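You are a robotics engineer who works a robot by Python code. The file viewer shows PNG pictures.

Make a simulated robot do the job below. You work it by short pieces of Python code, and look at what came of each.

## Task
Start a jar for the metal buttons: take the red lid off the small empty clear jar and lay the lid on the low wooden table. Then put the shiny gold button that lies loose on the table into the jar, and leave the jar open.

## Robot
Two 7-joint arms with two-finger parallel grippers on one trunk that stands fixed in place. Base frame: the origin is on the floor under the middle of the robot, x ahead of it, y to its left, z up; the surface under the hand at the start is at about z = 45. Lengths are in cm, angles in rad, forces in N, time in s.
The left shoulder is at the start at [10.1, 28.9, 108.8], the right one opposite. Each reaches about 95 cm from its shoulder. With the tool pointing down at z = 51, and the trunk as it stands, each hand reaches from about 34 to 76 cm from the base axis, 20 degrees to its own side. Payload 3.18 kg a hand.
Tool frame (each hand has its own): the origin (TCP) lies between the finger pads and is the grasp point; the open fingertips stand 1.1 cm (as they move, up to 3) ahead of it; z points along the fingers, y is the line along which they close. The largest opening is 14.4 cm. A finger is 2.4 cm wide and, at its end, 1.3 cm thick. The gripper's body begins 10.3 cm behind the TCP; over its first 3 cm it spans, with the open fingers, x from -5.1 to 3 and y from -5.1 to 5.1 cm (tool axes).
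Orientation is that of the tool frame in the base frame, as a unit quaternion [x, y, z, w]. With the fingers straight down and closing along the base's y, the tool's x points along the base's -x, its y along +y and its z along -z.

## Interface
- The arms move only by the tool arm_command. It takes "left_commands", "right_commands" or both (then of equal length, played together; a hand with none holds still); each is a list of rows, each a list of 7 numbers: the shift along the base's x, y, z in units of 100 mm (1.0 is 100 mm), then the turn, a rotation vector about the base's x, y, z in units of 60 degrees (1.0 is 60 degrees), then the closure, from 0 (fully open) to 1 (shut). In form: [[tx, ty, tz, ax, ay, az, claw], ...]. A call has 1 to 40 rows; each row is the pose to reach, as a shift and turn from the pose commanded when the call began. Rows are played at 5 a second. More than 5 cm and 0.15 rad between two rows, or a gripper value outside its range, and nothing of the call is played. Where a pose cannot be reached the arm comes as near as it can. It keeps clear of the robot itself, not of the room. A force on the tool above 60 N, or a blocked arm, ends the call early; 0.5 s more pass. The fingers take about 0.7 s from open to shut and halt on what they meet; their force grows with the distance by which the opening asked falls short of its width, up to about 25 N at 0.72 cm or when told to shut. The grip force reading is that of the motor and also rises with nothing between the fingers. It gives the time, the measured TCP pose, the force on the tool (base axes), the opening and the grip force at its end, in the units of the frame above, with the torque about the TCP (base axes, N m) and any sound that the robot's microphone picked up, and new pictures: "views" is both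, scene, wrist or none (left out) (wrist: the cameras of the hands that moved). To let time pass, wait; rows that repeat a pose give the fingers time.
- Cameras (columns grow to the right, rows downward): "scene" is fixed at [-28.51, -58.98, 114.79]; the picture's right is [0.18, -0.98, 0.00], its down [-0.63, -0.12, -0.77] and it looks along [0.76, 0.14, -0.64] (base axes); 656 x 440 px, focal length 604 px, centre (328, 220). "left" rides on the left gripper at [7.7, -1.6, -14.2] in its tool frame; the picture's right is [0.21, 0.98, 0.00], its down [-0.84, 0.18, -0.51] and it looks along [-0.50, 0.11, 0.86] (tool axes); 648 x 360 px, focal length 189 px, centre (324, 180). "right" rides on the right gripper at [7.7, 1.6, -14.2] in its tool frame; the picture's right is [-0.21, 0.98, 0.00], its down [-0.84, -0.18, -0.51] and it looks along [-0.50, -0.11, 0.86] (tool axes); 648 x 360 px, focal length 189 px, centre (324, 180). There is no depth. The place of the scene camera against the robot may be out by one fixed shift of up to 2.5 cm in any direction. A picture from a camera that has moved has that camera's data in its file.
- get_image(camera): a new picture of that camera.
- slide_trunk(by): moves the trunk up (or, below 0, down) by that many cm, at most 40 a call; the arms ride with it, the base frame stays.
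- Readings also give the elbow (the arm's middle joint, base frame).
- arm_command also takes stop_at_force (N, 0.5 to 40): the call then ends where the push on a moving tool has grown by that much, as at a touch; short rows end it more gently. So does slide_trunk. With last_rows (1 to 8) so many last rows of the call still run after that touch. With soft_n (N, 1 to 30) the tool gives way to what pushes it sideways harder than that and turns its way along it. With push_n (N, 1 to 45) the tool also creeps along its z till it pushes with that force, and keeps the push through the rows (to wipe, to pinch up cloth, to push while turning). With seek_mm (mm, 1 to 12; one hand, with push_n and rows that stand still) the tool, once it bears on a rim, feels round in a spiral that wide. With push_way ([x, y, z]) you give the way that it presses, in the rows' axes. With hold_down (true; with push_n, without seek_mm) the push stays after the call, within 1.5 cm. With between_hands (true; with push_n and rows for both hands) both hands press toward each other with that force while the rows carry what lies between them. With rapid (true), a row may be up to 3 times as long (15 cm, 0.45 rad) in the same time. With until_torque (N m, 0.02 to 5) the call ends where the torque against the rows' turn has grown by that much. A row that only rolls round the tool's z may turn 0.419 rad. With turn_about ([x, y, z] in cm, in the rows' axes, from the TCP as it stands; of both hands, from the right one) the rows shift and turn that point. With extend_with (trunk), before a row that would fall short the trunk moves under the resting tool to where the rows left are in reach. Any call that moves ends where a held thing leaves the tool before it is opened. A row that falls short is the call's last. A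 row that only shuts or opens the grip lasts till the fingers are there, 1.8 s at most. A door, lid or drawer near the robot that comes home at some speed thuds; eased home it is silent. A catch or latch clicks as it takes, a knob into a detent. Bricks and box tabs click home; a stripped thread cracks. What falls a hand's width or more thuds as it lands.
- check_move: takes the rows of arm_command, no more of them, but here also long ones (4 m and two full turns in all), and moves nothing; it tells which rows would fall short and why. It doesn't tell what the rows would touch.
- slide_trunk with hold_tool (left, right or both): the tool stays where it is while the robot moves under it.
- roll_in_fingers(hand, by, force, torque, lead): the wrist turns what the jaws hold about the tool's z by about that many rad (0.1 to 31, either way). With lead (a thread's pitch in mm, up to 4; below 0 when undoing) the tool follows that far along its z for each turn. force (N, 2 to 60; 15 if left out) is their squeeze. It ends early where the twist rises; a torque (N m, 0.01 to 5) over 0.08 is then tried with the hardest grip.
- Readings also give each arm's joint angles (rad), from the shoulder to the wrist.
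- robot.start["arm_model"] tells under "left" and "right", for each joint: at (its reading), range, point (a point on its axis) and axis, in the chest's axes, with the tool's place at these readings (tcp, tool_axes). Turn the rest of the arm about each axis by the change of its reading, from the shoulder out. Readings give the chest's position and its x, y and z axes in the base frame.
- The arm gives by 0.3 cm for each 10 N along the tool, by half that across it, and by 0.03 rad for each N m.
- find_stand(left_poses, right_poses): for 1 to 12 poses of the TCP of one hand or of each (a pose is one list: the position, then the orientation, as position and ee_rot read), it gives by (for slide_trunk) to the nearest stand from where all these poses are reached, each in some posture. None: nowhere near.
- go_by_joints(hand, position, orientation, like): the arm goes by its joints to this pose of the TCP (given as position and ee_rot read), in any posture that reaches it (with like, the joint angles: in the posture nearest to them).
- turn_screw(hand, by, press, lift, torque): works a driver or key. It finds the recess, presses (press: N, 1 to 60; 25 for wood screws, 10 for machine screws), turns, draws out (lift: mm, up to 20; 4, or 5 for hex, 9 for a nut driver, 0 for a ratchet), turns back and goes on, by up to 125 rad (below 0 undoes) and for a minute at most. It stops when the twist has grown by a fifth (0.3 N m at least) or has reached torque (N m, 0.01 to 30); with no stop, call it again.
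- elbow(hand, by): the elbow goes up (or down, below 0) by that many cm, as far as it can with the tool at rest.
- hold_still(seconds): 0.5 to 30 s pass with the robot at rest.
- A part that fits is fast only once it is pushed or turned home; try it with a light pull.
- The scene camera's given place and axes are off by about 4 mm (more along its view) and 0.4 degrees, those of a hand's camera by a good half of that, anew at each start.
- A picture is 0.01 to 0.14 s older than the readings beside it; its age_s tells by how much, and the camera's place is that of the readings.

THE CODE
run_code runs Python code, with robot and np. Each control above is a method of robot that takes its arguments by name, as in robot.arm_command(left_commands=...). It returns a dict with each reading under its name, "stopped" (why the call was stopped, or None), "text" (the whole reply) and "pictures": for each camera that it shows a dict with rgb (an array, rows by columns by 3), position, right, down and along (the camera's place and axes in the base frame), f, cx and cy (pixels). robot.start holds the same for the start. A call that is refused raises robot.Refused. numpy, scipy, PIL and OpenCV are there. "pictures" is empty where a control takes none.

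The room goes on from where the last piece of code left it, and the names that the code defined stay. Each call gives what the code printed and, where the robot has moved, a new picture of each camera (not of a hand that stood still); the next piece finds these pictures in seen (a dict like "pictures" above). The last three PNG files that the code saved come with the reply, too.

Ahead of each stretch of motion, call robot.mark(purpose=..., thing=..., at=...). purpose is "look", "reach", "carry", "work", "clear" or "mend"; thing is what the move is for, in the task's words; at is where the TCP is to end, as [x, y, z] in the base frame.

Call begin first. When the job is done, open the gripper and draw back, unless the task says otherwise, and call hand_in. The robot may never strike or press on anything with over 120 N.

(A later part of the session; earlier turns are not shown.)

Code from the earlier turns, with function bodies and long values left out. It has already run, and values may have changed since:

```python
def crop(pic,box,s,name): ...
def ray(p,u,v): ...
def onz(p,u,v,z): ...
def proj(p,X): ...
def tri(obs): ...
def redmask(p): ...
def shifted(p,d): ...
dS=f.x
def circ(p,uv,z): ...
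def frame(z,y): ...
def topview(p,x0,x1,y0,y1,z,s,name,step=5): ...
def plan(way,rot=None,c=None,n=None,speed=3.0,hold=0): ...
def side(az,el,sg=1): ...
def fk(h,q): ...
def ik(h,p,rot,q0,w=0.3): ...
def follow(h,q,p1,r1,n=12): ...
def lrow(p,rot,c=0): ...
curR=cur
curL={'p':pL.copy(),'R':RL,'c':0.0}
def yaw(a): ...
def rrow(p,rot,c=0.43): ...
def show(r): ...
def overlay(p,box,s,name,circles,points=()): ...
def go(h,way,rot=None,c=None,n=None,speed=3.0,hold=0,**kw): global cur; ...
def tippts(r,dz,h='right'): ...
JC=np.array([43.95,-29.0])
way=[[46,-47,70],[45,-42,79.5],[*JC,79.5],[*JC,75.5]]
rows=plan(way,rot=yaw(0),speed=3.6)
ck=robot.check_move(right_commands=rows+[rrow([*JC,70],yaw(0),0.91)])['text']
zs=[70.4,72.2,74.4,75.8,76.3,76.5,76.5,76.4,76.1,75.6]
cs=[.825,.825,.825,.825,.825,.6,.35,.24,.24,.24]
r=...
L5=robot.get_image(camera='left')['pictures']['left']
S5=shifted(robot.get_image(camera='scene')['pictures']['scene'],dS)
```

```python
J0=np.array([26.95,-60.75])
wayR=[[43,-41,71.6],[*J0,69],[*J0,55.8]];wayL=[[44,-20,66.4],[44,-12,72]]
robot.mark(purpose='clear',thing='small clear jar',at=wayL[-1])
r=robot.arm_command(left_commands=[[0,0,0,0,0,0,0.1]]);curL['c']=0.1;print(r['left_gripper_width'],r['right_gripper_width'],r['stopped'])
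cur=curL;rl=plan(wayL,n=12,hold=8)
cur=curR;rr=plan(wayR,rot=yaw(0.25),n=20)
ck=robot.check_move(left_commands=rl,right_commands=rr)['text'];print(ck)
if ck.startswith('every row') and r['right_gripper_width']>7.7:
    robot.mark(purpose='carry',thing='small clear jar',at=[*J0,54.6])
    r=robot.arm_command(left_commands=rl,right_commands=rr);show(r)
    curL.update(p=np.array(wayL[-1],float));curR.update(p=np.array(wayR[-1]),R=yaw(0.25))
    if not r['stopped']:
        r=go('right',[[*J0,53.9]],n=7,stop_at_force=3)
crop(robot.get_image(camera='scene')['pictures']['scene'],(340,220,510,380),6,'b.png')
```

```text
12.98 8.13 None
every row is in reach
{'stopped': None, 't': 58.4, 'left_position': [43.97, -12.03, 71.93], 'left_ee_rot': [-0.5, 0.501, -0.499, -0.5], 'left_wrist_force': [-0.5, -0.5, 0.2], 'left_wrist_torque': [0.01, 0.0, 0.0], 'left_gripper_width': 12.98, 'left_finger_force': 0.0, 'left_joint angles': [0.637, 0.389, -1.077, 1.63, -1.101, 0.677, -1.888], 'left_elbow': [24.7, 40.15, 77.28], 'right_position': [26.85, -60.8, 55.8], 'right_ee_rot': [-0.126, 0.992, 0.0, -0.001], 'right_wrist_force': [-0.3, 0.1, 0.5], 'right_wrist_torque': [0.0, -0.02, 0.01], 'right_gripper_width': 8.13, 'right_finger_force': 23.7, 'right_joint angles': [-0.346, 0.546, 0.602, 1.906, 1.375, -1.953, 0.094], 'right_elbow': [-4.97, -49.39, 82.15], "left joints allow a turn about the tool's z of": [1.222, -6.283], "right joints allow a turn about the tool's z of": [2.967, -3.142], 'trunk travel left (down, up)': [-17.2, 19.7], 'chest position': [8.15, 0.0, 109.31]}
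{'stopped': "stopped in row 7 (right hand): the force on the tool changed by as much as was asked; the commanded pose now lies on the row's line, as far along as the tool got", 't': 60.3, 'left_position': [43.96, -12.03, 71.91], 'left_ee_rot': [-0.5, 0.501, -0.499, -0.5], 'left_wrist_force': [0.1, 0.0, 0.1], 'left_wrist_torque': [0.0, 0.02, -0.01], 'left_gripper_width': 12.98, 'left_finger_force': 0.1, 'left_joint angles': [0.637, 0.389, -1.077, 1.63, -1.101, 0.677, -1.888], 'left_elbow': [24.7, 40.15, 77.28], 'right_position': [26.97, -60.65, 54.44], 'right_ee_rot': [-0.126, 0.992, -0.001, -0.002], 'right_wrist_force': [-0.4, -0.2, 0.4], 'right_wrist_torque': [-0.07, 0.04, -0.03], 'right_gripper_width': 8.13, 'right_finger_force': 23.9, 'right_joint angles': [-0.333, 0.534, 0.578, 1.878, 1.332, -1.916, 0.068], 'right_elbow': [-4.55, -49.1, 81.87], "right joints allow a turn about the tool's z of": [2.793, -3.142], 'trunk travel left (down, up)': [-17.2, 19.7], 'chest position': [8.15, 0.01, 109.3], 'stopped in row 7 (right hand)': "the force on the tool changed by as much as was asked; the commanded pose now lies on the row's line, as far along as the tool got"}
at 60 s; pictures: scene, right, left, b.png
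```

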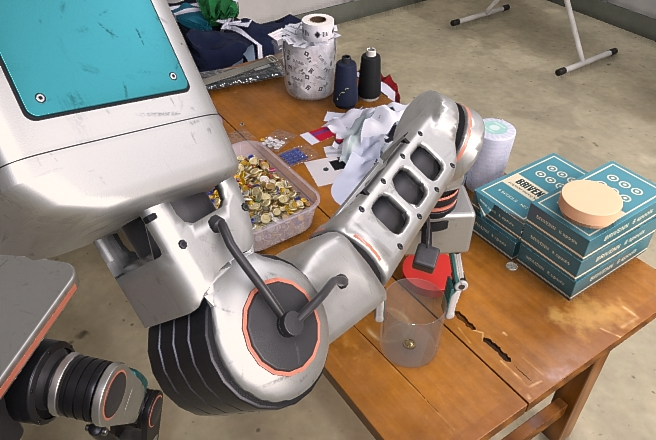

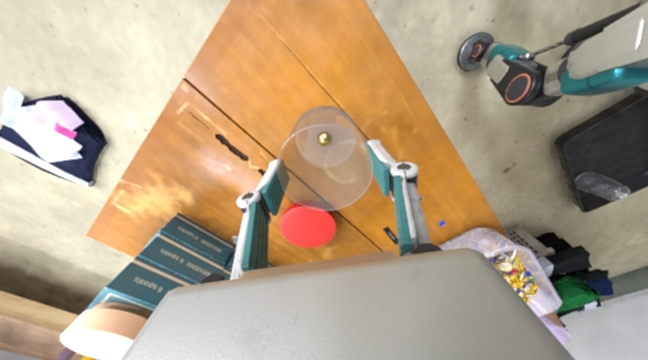

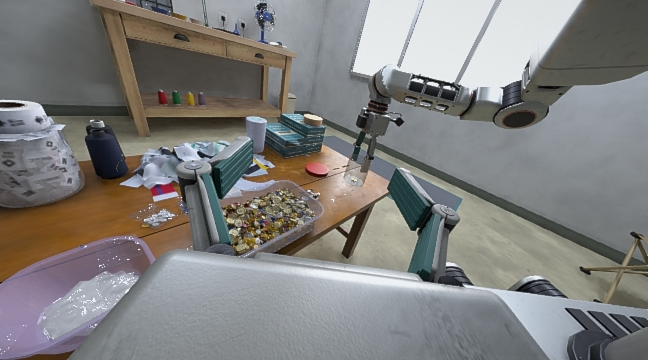

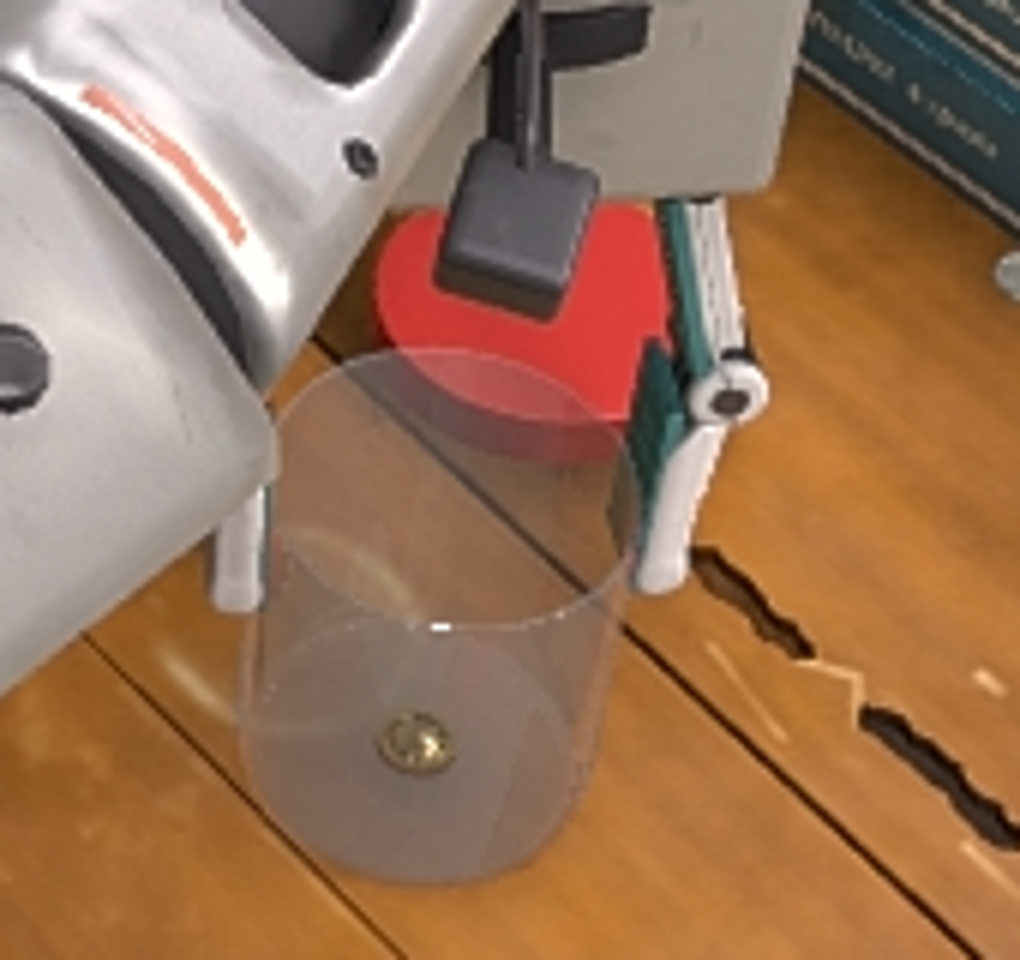

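```python
robot.mark(purpose='clear',thing='small clear jar',at=[33,-60,73])
r=robot.arm_command(right_commands=[[0,0,0,0,0,0,0.2]]);curR['c']=0.2;print(r['right_gripper_width'])
r=go('right',[[*J0,68],[33,-60,73]],c=0.0,speed=3.6)
Sf=robot.get_image(camera='scene')['pictures']['scene']
crop(Sf,(340,220,510,380),6,'b.png')
```

```text
11.58
{'stopped': None, 't': 63.6, 'left_position': [43.96, -12.03, 71.92], 'left_ee_rot': [0.499, -0.5, 0.5, 0.501], 'left_wrist_force': [0.9, 0.9, 0.2], 'left_wrist_torque': [-0.02, 0.0, 0.02], 'left_gripper_width': 12.98, 'left_finger_force': 0.1, 'left_joint angles': [0.637, 0.389, -1.077, 1.63, -1.101, 0.675, -1.887], 'left_elbow': [24.7, 40.15, 77.28], 'right_position': [32.96, -60.26, 72.97], 'right_ee_rot': [-0.124, 0.992, 0.001, -0.002], 'right_wrist_force': [0.4, -0.8, 0.4], 'right_wrist_torque': [0.02, 0.02, 0.02], 'right_gripper_width': 14.37, 'right_finger_force': 0.1, 'right_joint angles': [-0.49, 0.997, 0.768, 2.1, 1.93, -2.152, 0.597], 'right_elbow': [-0.26, -60.36, 94.0], "right joints allow a turn about the tool's z of": [2.443, -3.84], 'trunk travel left (down, up)': [-17.2, 19.7], 'chest position': [8.17, 0.0, 109.28]}
at 64 s; pictures: scene, right, left, b.png
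```

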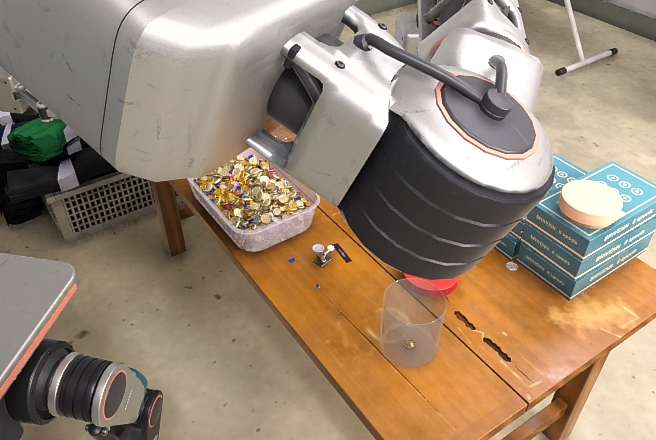

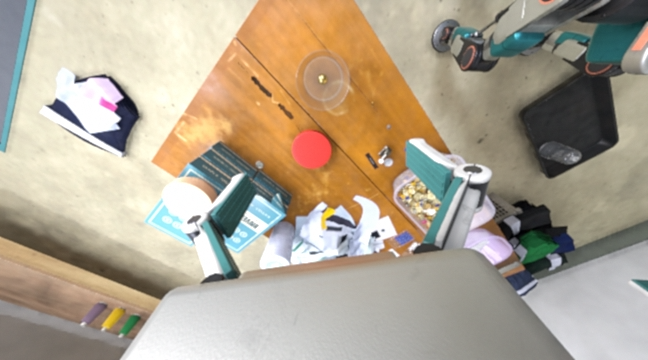

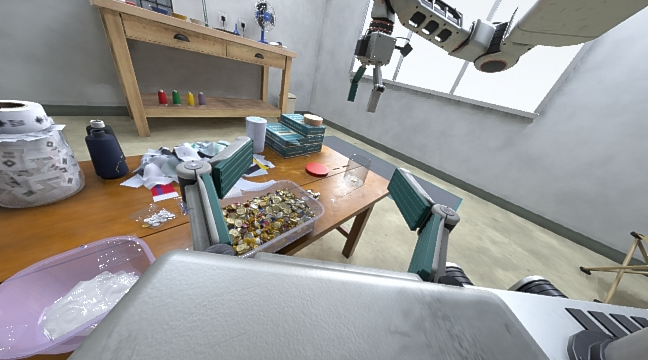

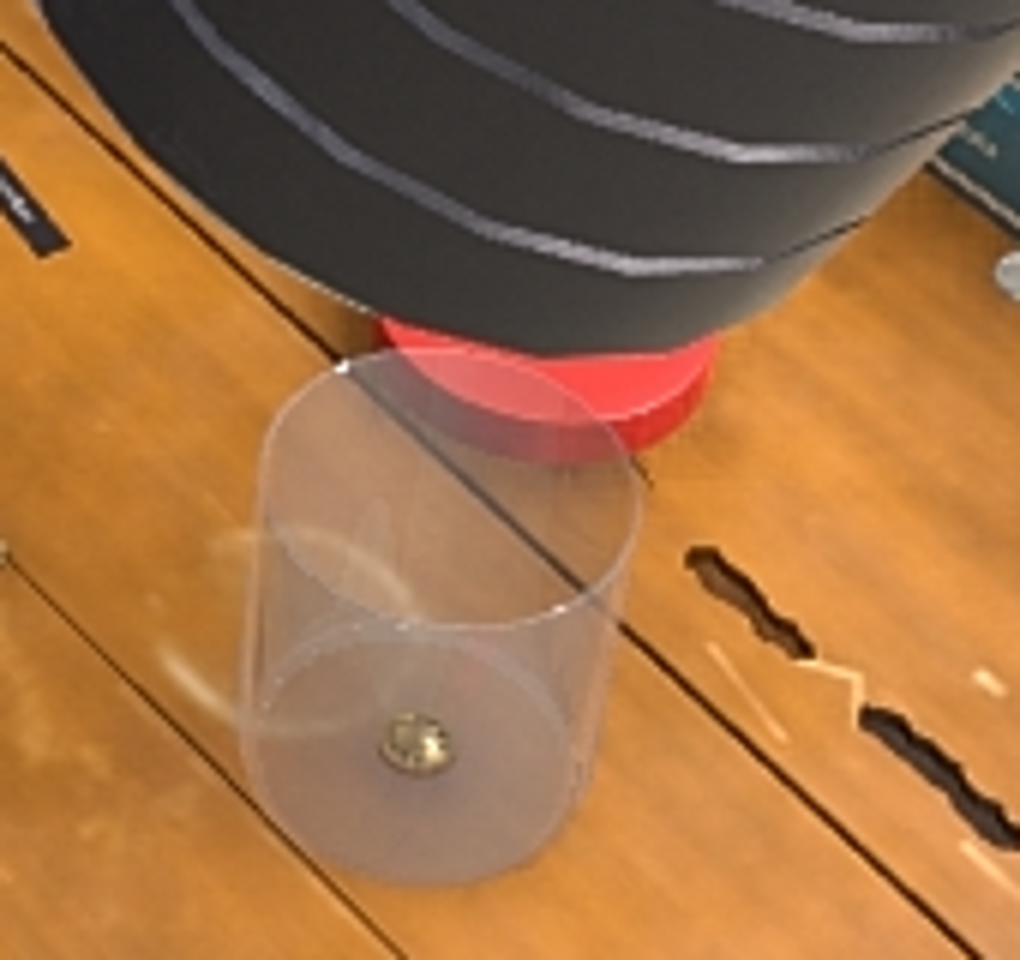

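Request:
hand_in()

```text
Handed in.
```

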